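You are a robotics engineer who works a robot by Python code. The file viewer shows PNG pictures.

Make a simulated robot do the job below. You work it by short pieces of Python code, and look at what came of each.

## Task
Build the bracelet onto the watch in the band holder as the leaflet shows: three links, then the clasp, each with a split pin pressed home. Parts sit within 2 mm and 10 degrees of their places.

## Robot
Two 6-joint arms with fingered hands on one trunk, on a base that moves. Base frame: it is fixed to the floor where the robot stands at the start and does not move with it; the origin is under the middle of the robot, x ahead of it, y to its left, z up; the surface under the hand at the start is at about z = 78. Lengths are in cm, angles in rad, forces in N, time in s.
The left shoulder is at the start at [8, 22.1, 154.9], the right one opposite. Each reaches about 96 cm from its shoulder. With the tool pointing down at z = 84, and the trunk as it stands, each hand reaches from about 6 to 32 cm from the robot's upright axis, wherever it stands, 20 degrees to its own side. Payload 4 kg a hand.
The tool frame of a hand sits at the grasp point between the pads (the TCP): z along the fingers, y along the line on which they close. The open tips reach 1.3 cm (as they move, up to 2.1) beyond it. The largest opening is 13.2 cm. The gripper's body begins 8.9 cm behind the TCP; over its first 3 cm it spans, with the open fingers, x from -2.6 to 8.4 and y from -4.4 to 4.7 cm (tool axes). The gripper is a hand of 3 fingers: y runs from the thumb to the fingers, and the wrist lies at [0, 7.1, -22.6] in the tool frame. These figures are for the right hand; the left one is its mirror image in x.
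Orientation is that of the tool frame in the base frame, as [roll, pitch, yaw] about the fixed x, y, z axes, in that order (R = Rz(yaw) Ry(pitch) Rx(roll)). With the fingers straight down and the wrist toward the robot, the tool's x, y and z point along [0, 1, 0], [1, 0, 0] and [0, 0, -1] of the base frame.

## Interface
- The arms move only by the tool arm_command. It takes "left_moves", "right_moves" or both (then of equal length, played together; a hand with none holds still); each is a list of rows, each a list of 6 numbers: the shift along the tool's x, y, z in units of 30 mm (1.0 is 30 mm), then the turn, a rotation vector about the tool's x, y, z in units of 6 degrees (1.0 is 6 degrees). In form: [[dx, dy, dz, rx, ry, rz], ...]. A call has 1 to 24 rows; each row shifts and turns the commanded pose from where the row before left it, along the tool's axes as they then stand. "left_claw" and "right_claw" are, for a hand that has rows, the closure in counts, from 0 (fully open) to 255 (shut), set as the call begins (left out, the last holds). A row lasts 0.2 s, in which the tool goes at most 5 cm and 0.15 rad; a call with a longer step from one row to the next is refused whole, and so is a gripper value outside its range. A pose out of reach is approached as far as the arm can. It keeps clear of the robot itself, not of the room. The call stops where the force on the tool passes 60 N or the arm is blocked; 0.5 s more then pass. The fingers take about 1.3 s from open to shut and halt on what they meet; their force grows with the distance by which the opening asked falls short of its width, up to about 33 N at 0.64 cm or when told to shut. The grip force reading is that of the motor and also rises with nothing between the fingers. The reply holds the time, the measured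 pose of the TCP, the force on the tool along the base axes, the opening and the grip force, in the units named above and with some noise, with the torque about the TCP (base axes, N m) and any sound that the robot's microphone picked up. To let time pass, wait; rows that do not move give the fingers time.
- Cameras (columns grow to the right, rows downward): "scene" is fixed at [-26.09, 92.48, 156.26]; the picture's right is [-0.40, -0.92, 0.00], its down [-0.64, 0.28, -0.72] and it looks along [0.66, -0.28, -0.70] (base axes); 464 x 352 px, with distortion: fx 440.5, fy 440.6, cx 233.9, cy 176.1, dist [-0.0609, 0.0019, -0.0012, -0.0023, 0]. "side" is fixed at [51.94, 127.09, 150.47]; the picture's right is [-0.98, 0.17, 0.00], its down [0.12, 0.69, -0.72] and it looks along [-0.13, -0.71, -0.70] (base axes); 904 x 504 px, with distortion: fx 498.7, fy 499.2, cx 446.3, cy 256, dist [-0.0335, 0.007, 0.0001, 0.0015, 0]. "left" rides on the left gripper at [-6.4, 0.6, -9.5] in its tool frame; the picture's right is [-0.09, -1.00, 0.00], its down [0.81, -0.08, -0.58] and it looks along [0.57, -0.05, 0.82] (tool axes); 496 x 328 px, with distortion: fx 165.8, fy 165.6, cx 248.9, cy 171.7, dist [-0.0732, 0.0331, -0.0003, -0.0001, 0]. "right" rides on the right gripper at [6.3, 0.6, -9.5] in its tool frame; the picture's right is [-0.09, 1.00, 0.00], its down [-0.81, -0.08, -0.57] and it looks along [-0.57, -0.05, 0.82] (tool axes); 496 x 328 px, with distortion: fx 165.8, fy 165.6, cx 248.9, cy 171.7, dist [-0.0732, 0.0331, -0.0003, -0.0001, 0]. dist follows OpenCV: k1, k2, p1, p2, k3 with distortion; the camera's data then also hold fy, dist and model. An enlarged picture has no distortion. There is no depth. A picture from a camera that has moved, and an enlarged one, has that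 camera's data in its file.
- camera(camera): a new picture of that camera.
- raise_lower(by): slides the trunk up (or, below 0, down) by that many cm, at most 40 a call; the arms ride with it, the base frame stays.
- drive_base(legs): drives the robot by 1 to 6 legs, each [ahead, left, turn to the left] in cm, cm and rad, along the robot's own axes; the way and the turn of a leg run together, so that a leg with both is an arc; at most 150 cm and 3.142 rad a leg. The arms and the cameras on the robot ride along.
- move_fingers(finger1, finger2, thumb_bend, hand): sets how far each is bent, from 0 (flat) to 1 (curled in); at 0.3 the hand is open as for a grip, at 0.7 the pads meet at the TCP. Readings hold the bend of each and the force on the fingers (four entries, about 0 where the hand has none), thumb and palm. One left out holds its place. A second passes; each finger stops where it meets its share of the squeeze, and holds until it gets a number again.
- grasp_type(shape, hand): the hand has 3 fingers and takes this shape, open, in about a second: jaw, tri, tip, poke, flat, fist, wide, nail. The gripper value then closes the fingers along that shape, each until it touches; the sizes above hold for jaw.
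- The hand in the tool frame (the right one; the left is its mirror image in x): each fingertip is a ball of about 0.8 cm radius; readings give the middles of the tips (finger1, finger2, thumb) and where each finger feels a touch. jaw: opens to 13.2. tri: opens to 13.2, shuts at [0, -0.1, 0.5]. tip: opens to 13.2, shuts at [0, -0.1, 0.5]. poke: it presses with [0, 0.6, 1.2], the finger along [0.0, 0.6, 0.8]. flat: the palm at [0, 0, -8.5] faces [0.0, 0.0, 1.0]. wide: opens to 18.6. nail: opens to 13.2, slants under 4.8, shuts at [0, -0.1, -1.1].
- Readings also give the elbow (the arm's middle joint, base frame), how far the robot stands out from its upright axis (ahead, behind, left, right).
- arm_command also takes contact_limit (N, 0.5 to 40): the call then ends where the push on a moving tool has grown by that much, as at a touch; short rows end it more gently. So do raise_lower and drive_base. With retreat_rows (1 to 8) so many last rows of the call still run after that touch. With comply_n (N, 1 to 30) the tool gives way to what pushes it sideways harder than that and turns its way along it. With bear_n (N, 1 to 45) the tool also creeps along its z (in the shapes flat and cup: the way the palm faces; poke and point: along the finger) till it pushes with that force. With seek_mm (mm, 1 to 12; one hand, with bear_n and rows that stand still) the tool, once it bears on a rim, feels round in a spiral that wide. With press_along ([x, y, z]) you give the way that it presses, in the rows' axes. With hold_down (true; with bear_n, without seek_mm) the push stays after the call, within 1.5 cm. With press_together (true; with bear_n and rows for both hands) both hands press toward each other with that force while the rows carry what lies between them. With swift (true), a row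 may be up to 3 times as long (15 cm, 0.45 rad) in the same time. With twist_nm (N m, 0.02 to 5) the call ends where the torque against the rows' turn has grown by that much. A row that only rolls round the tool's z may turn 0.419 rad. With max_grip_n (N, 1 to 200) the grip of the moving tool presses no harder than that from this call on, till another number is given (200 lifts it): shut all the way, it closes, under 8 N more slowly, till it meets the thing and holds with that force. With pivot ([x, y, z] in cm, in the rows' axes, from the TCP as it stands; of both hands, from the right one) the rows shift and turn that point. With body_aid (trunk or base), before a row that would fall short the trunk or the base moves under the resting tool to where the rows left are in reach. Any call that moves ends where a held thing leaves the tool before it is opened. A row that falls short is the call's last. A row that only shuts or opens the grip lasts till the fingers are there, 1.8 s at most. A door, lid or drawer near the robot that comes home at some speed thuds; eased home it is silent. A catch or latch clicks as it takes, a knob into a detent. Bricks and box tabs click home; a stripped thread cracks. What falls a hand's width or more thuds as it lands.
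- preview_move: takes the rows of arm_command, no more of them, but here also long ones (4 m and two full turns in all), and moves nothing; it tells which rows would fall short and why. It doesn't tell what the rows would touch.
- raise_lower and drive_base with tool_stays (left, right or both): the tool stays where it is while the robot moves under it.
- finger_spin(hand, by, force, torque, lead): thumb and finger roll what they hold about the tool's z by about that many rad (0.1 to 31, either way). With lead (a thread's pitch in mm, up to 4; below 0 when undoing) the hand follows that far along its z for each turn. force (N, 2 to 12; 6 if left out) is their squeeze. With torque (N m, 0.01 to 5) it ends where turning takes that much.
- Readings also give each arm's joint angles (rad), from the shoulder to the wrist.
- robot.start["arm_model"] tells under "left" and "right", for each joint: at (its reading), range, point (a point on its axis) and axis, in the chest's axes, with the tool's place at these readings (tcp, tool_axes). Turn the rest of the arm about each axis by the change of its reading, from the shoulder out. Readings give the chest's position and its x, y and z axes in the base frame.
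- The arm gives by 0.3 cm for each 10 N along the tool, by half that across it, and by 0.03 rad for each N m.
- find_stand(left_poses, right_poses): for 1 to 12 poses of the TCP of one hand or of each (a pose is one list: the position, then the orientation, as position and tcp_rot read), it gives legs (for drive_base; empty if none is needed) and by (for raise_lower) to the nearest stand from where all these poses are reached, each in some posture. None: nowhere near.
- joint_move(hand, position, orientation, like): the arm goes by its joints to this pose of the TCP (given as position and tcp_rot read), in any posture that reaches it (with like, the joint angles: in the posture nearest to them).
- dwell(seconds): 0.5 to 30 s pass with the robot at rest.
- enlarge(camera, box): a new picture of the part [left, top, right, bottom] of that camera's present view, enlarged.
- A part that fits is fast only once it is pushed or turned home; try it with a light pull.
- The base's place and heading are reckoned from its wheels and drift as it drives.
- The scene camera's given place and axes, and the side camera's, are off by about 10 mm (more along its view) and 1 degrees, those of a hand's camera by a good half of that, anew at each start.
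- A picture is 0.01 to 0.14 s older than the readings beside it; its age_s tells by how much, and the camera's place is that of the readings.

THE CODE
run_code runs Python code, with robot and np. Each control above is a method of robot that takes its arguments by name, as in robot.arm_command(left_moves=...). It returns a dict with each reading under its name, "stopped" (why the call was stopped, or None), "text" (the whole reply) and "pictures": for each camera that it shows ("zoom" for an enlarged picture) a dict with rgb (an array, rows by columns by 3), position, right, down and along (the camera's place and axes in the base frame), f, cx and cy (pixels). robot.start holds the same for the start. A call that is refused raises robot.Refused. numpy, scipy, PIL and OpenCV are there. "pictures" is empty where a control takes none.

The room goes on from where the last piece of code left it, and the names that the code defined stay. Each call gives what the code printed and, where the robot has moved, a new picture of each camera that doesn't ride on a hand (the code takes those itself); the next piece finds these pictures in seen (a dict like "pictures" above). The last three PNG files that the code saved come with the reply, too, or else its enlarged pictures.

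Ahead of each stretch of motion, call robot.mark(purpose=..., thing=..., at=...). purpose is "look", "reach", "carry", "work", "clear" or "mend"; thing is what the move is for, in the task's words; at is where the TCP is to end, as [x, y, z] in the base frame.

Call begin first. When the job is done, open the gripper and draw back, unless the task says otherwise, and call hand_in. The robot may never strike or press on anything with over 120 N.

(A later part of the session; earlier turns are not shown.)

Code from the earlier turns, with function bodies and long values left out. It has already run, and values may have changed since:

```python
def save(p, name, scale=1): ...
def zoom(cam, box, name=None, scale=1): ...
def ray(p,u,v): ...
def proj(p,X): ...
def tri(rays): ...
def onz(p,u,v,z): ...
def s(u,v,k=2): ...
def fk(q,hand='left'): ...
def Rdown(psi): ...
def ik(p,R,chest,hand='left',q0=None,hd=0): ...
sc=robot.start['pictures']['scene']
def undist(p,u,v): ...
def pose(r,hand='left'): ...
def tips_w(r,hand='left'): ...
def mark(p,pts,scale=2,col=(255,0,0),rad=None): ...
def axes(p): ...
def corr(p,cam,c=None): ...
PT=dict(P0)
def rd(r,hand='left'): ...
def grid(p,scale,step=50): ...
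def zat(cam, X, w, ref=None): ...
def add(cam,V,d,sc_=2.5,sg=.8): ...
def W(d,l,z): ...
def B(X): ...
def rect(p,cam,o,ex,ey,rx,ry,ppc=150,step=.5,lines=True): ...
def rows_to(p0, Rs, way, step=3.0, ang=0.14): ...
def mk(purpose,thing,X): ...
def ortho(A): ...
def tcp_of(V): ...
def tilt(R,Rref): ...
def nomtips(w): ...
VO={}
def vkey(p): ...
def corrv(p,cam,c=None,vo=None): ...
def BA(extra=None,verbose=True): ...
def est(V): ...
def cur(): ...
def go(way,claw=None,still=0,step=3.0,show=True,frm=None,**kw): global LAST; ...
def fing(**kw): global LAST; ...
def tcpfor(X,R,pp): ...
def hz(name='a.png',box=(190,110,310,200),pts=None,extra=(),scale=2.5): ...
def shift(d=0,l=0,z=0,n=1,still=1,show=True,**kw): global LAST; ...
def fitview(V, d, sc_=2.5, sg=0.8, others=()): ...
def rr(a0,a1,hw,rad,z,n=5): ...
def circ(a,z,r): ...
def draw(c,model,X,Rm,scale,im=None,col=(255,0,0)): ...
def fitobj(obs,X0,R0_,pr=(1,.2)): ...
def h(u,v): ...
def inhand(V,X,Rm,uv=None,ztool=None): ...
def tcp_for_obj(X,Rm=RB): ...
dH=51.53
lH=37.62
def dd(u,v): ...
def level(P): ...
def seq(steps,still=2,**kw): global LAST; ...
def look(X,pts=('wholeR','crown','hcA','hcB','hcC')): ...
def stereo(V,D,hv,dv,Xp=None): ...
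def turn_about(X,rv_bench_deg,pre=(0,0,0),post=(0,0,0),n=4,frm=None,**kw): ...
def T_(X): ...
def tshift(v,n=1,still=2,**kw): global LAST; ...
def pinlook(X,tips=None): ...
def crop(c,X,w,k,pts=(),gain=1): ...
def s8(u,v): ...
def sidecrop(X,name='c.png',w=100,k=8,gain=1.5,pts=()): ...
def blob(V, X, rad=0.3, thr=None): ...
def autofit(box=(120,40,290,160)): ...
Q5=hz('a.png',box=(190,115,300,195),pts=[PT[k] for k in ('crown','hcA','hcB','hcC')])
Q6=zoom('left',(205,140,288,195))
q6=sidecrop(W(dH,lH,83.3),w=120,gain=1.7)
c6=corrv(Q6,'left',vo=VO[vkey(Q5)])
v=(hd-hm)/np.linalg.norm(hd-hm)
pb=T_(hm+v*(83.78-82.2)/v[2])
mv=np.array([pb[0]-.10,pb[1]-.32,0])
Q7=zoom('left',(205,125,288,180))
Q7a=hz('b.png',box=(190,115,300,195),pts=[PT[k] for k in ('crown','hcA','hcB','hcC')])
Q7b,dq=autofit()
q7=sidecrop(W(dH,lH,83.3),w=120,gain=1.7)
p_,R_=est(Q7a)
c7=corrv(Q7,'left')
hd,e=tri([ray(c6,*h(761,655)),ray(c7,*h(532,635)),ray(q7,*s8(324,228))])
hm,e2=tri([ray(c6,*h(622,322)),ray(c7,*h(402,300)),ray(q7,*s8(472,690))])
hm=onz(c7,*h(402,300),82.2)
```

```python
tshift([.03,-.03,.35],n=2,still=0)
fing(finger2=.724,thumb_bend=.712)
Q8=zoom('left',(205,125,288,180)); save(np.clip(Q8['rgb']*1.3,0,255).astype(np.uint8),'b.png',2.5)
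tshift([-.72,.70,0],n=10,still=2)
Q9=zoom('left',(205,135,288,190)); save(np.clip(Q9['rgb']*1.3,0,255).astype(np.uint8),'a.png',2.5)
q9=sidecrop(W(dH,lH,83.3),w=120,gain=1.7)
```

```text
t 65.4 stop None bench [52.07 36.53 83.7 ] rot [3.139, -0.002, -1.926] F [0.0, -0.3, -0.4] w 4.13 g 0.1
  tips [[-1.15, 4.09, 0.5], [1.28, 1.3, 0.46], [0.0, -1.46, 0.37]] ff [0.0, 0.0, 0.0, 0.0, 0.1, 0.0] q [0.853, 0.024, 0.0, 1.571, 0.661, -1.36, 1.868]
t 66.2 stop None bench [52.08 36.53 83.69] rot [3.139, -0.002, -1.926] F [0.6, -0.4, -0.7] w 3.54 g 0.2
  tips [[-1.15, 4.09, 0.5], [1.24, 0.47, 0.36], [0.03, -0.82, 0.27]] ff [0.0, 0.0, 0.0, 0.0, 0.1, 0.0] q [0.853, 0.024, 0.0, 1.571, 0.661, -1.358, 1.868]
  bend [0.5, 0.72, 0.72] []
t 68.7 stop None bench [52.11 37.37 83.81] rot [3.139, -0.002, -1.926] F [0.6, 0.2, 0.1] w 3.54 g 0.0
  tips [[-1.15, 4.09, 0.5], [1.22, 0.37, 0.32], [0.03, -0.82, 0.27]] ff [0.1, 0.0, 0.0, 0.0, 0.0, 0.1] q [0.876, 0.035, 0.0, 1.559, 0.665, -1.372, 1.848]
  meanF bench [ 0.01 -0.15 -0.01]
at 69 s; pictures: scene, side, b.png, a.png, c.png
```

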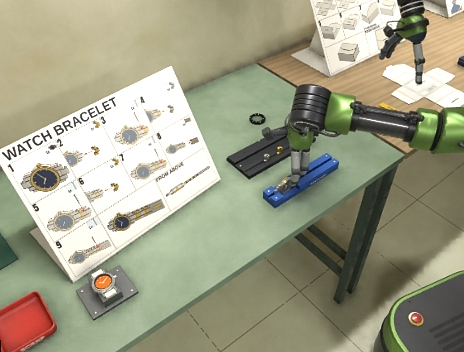

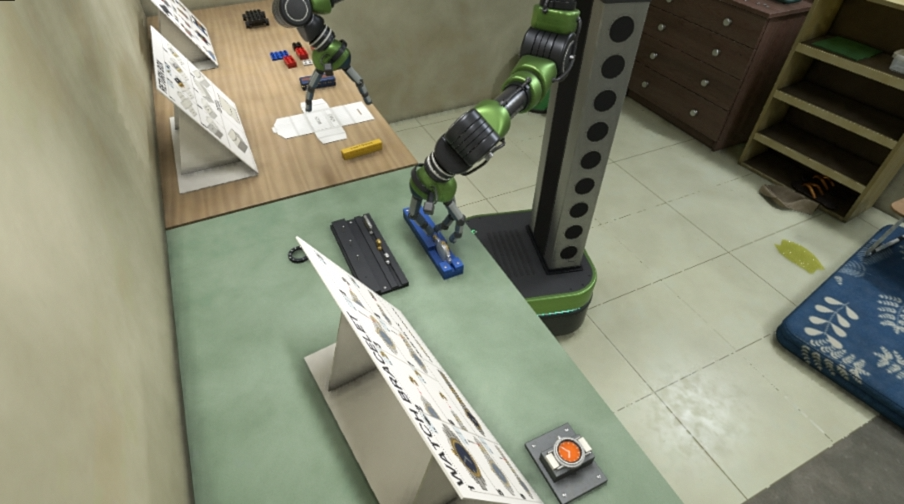

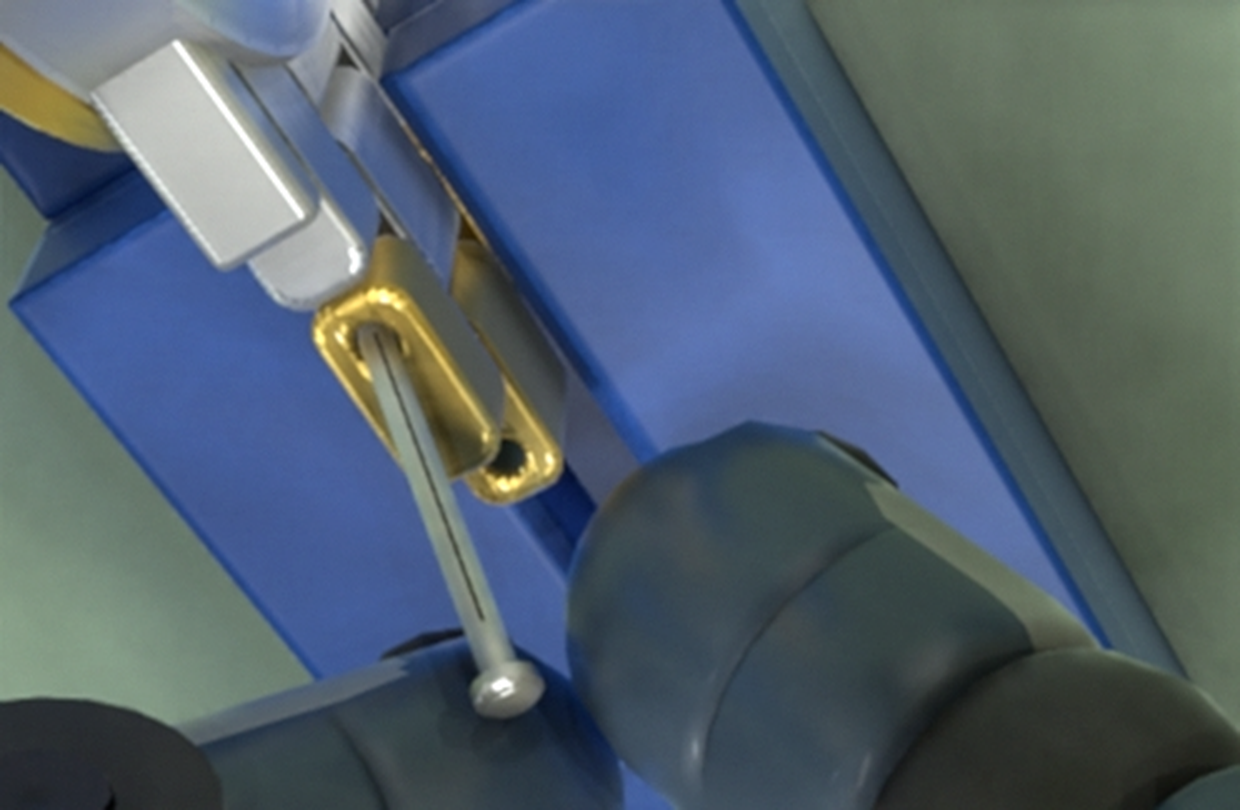

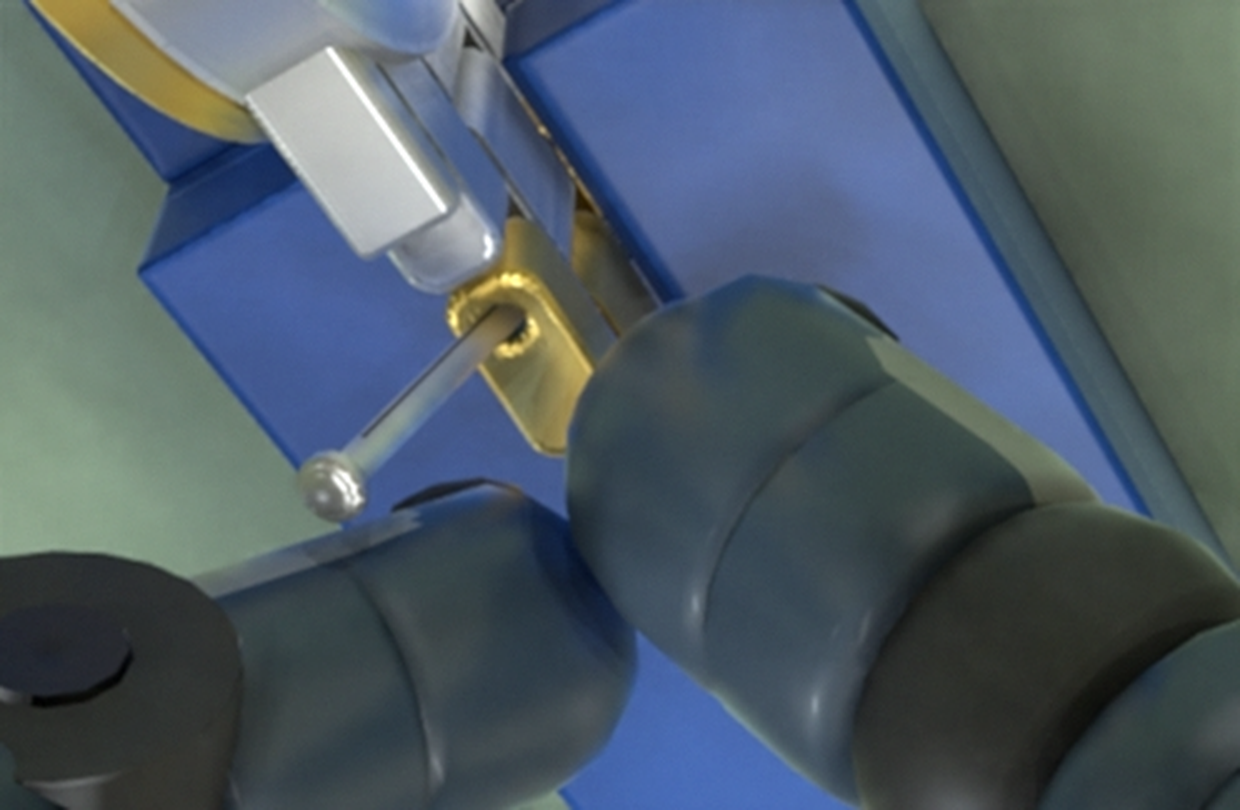

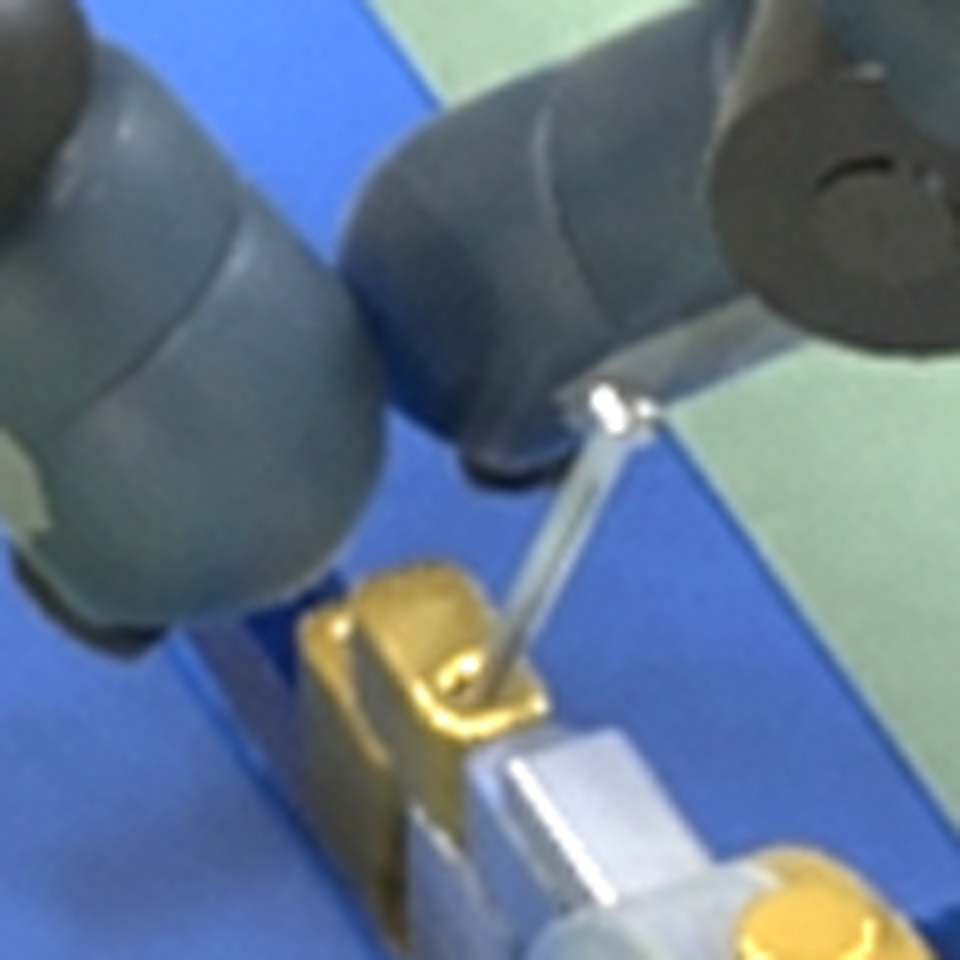

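```python
Q9a=hz('b.png',box=(190,115,300,195),pts=[PT[k] for k in ('crown','hcA','hcB','hcC')]); Q9b,dq=autofit(); print(dq)
SQ=corr(zat('scene',W(dH,lH,83),77,sc),'scene'); qs,im=crop(SQ,W(dH,lH,83.3),120,8,gain=1.3); save(im,'c.png')
```

```text
{'hs2': (322.96825832418585, 211.1534028540066)}
at 69 s; pictures: b.png, c.png
```

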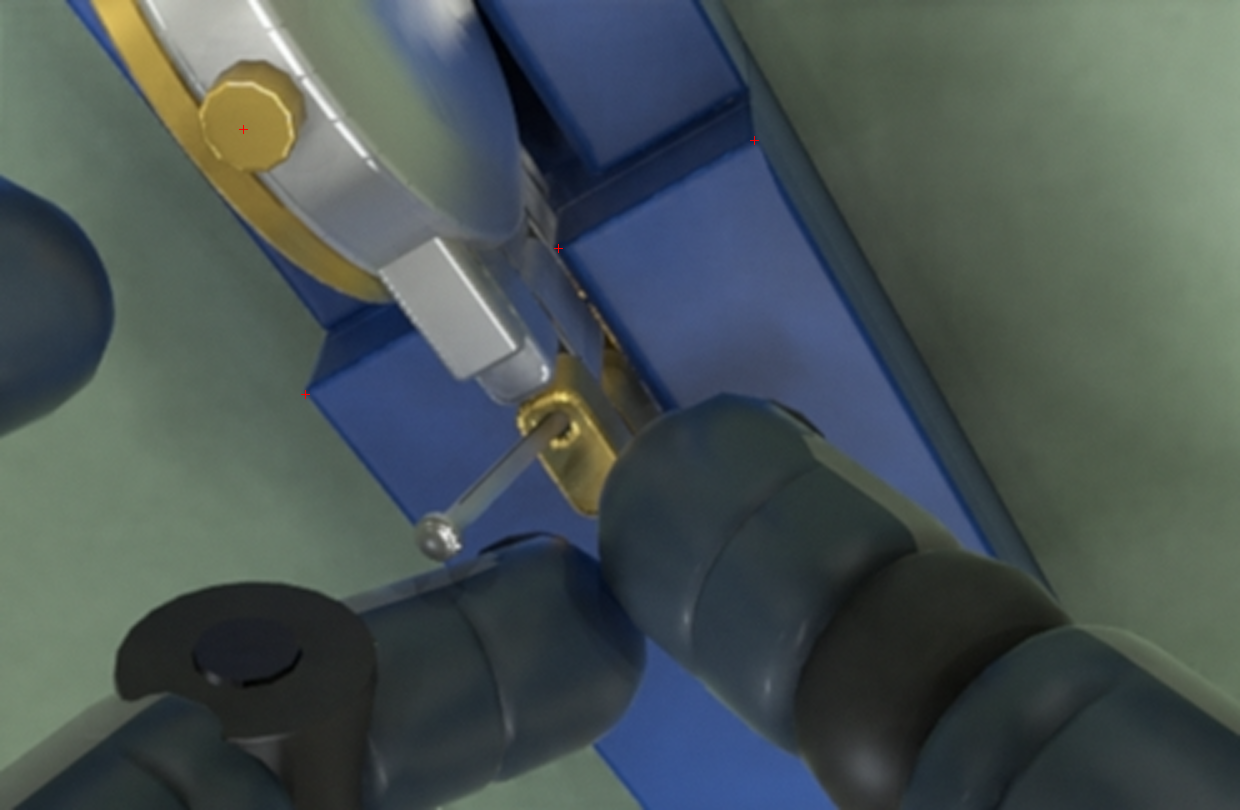

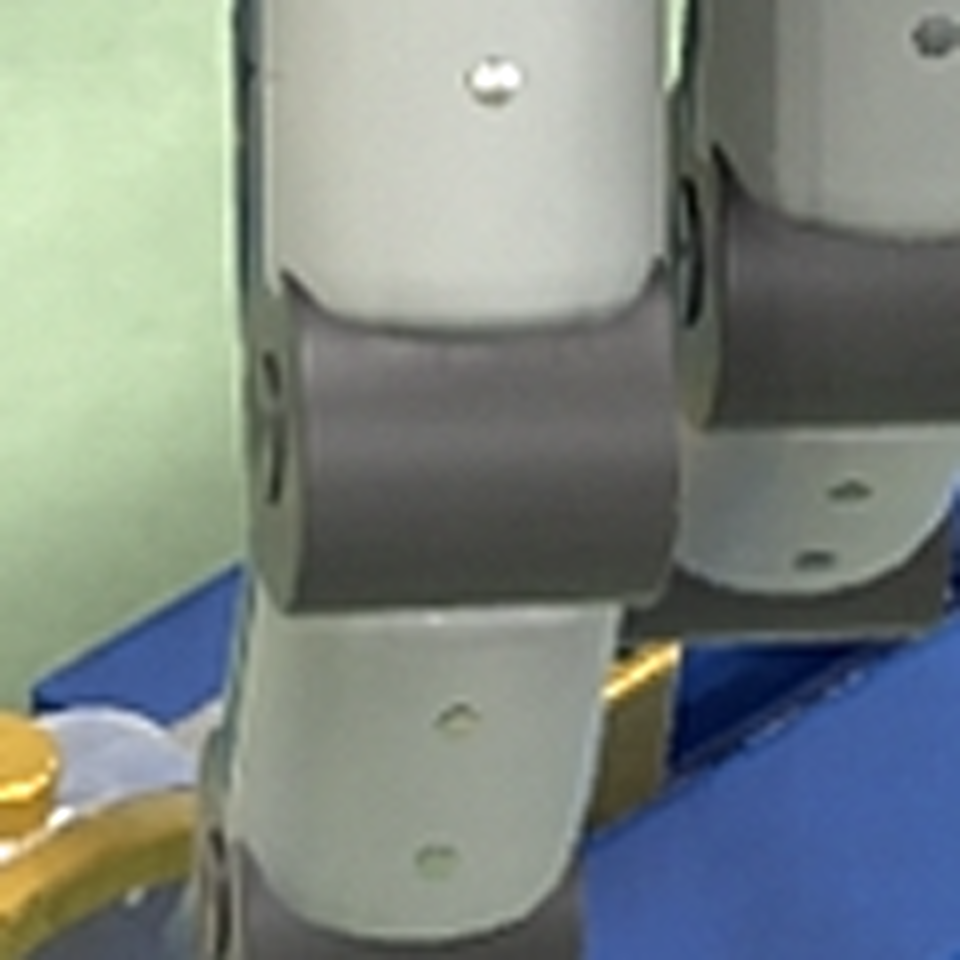

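```python
fitview(Q9a,{'crown':(248,126),'hcA':(756,139),'hcB':(561,247),'hcC':(306,392)},others=[(Q9b,dq)])
p_,R_=est(Q9a); c9=corrv(Q9,'left')
hd,e=tri([ray(c9,*h(333,487)),ray(q9,*s8(620,412))]); hm=onz(c9,*h(503,320),82.2)
print('head',B(hd).round(2),np.round(e,3),T_(hd),'mouth',B(hm).round(2),T_(hm),'len',np.linalg.norm(hd-hm),'lean',np.degrees(np.arccos((hd-hm)[2]/np.linalg.norm(hd-hm))),'tcp',B(p_).round(2))
```

```text
view off [-0.011  0.011  0.053] res [-0.1  0.3 -0.  -0.1 -0.1 -0.3  0.6  0.2 -0.5 -0.1]
head [51.14 38.16 83.99] [0.001 0.001] [-0.038  1.107 -0.208] mouth [51.62 37.68 82.2 ] [0.068 0.436 1.585] len 1.9176005567315249 lean 20.6144613951024 tcp [52.02 37.48 83.78]
at 69 s; pictures: none, as the robot has not moved
```

```python
F1=np.array([-1.2,4.11,.47])
hd1=hd.copy(); hm1=hm.copy(); ax=(hd-hm)/np.linalg.norm(hd-hm)
Cg=hd+ax*(.92+.35); Tg=Cg-R_@F1; print(B(Cg).round(2),B(Tg).round(2))
mk('mend','first pin',Tg)
go([(p_+[0,0,2.2],R_,3),(Tg+[0,0,.5],R_,3),(Tg,R_,1)],still=2,frm=(p_,R_))
def presslook(X):
    V=zoom('left',(135,95,245,168)); c=corrv(V,'left'); p,R=est(V)
    save(mark(c,[p+R@F1],2.5,rad=.86),'a.png')
    U=hz('b.png',box=(20,0,270,165),pts=[PT[k] for k in ('hs1','hs2','wholeL','crown','hcA','hcB','hcC','hcD','hcE')])
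    q=sidecrop(X,w=120,gain=1.7); return V,U,q
R1,R1b,qr1=presslook(W(dH,lH,83.5))
```

```text
[50.83 38.47 85.18] [53.45 35.09 85.64]
t 70.7 stop None bench [53.41 35.19 85.75] rot [3.139, -0.002, -1.926] F [0.4, -0.6, 0.5] w 3.54 g 0.1
  tips [[-1.15, 4.09, 0.5], [1.22, 0.37, 0.32], [0.03, -0.82, 0.27]] ff [0.0, 0.0, 0.0, 0.0, 0.1, 0.0] q [0.806, 0.031, 0.0, 1.62, 0.644, -1.375, 1.941]
at 71 s; pictures: scene, side, a.png, b.png, c.png
```

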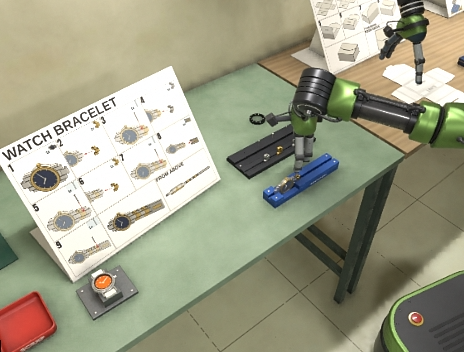

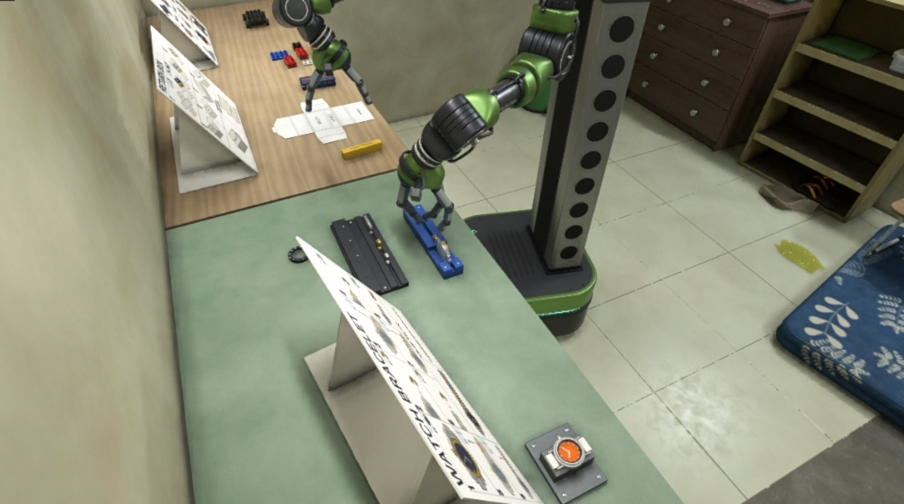

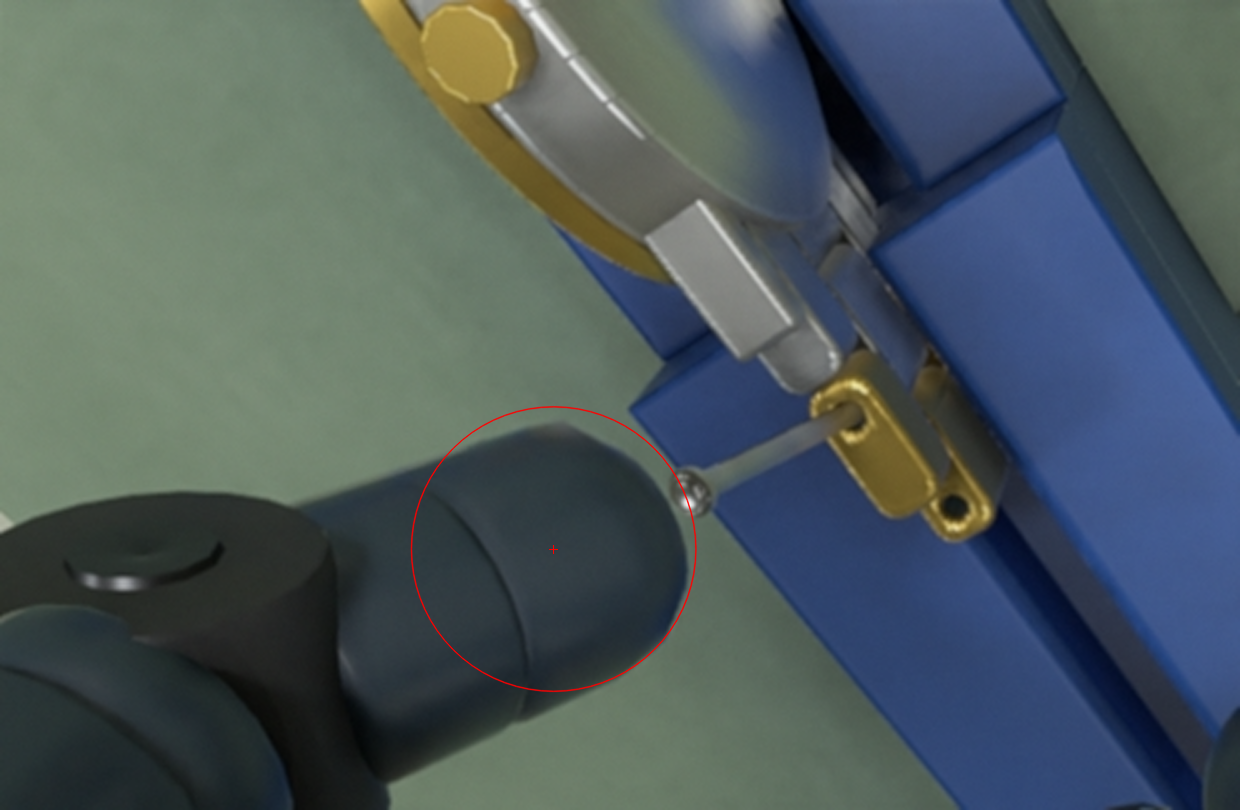

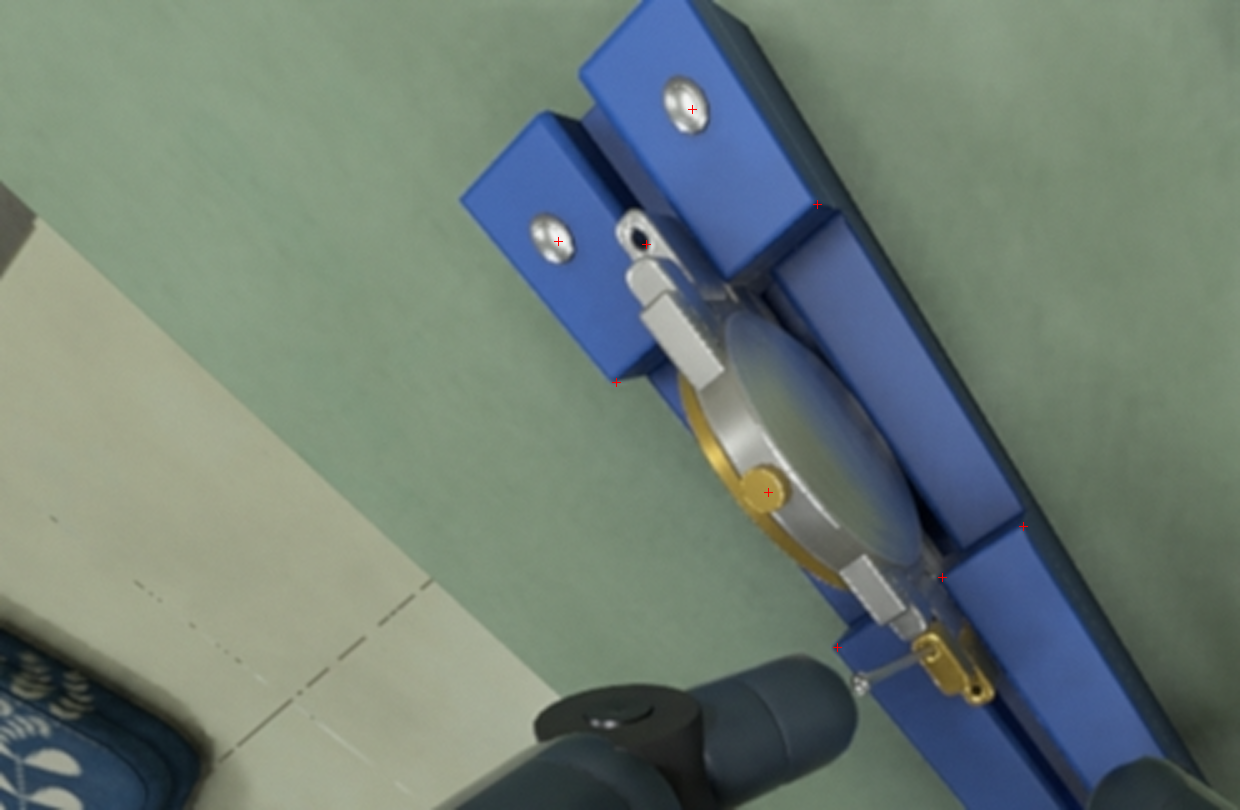

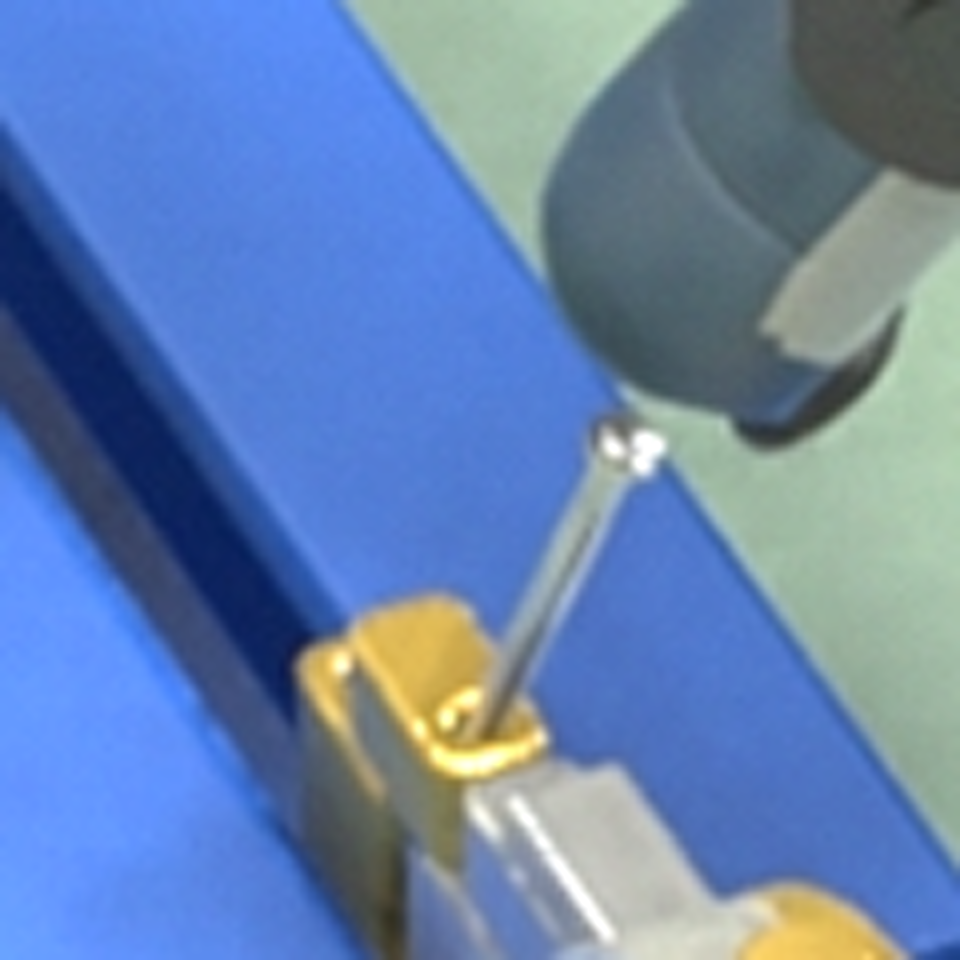

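```python
print(B(hd1),B(hm1),B(ax),B(Cg),F1)
R1,R1b,qr1=presslook(hd1)
```

```text
[51.14187649 38.15579268 83.99481794] [51.61863617 37.67775433 82.2       ] [-0.24862304  0.24928985  0.9359707 ] [50.82612523 38.47239079 85.18350073] [-1.2   4.11  0.47]
at 71 s; pictures: a.png, b.png, c.png
```

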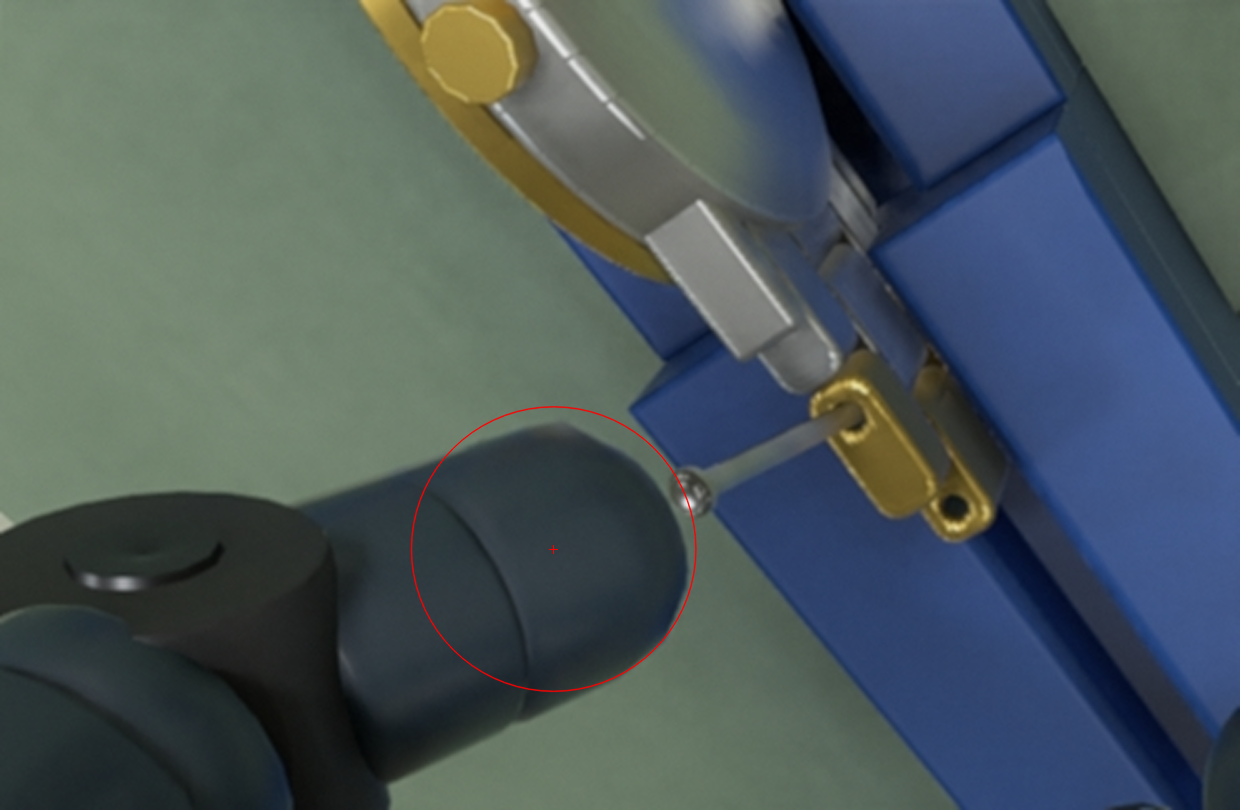

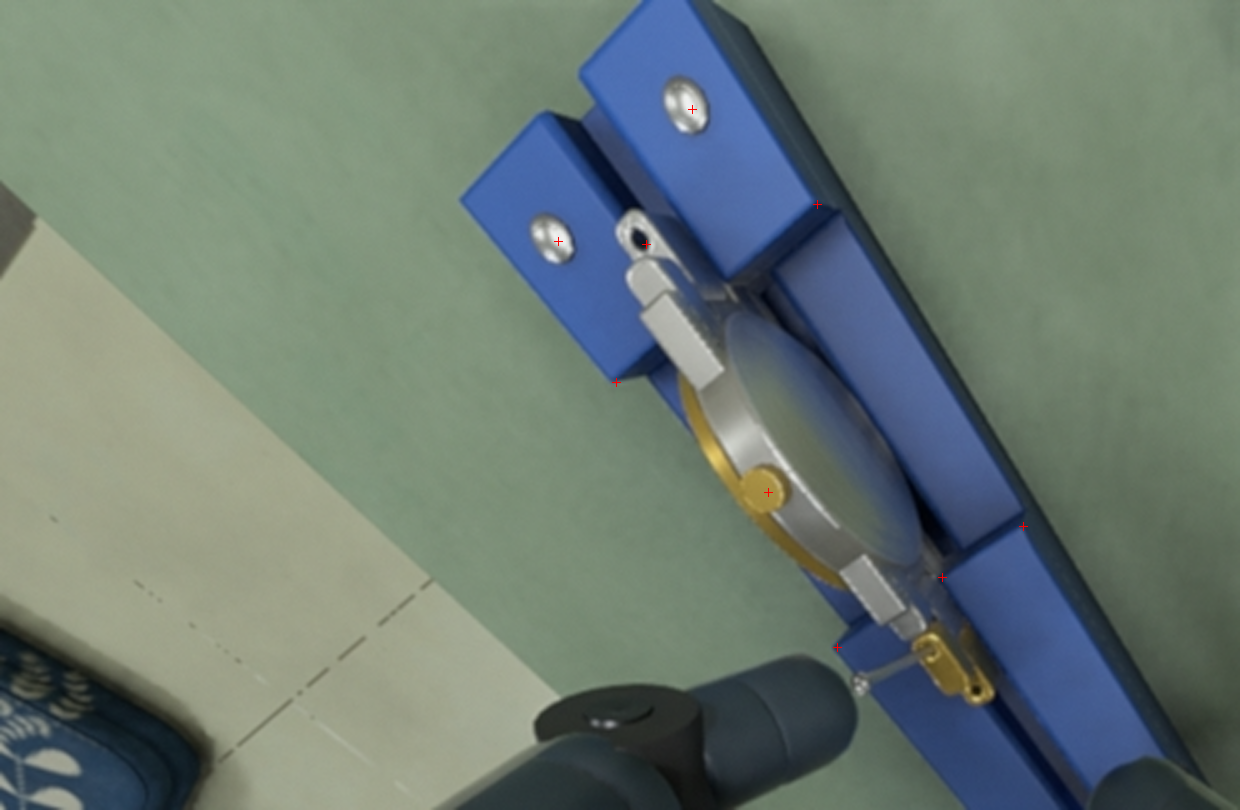

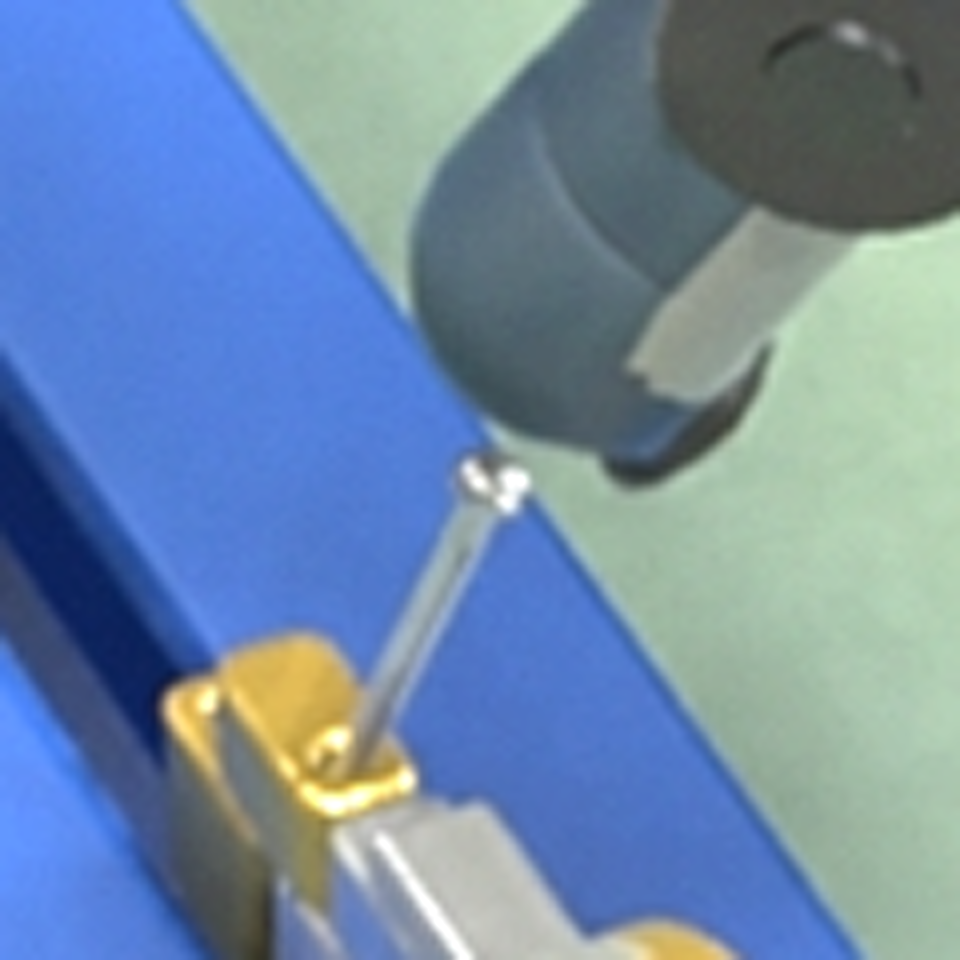

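```python
fitview(R1,{'crown':(470,53),'hcA':(1059,134),'hcB':(872,251),'hcC':(630,409)},others=[(R1b,{'hs1':(686,104),'hs2':(552,238),'wholeL':(639,238)})])
c=corrv(R1,'left'); p_,R_=est(R1)
Hh,e=tri([ray(c,*h(692,493)),ray(qr1,*s8(493,483))]); print('head',B(Hh).round(2),e)
Mm,e=tri([ray(c,*h(850,415)),ray(qr1,*s8(345,768))]); print('mouth',B(Mm).round(2),e)
print('tcp',B(p_).round(2),'ball',B(p_+R_@F1).round(2),'target',B(Cg).round(2))
Cb=p_+R_@F1; a=(Hh-Mm)/np.linalg.norm(Hh-Mm); r=Cb-Hh; print('along',r@a,'perp',B(r-(r@a)*a).round(2),'axis',B(a).round(3),np.linalg.norm(Hh-Mm))
save(mark(qr1,[Cb],8,rad=.86),'c.png')
print(B(R_[:,0]).round(2),B(R_[:,1]).round(2))
```

```text
view off [-0.005 -0.033 -0.131] res [ 0.6  0.1 -0.8 -0.4 -0.1 -0.5  0.3  0.3  0.1 -0.1 -0.4 -0.2  0.2  1. ]
head [51.11 38.14 83.98] [0.007786506204264687, 0.0077865062042631215]
mouth [51.59 37.65 82.15] [0.008337245905998467, 0.008337245905988364]
tcp [53.45 35.16 85.68] ball [50.82 38.53 85.22] target [50.83 38.47 85.18]
along 1.3323612032787722 perp [ 0.03  0.07 -0.01] axis [-0.246  0.249  0.937] 1.9530306093887064
[-0.58 -0.81  0.  ] [-0.81  0.58  0.  ]
at 71 s; pictures: c.png
```

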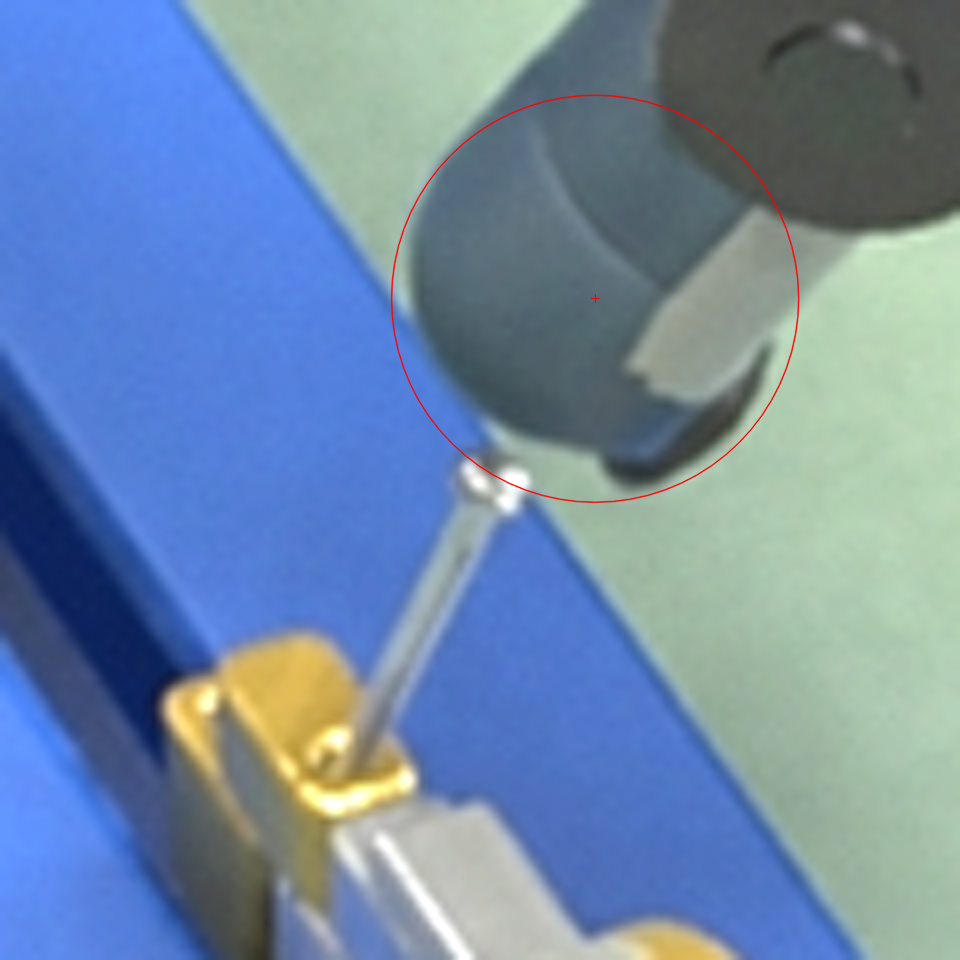

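```python
ab=B(a); v=-0.40*ab-np.array([0.03,0.06,0])
mk('work','pin 1',W(*(B(p_)+v)))
seq([(*v,3)],still=2)
R2,R2b,qr2=presslook(hd1)
```

```text
t 71.7 stop None bench [53.43 34.93 85.13] rot [3.139, -0.002, -1.926] F [1.3, 0.0, -0.4] w 3.54 g 0.0
  tips [[-1.15, 4.09, 0.5], [1.22, 0.37, 0.32], [0.03, -0.82, 0.27]] ff [0.1, 0.0, 0.0, 0.0, 0.1, 0.0] q [0.805, 0.028, 0.0, 1.609, 0.646, -1.363, 1.936]
  meanF bench [-0.01 -0.14 -0.3 ]
   None []
at 72 s; pictures: scene, side, a.png, b.png, c.png
```

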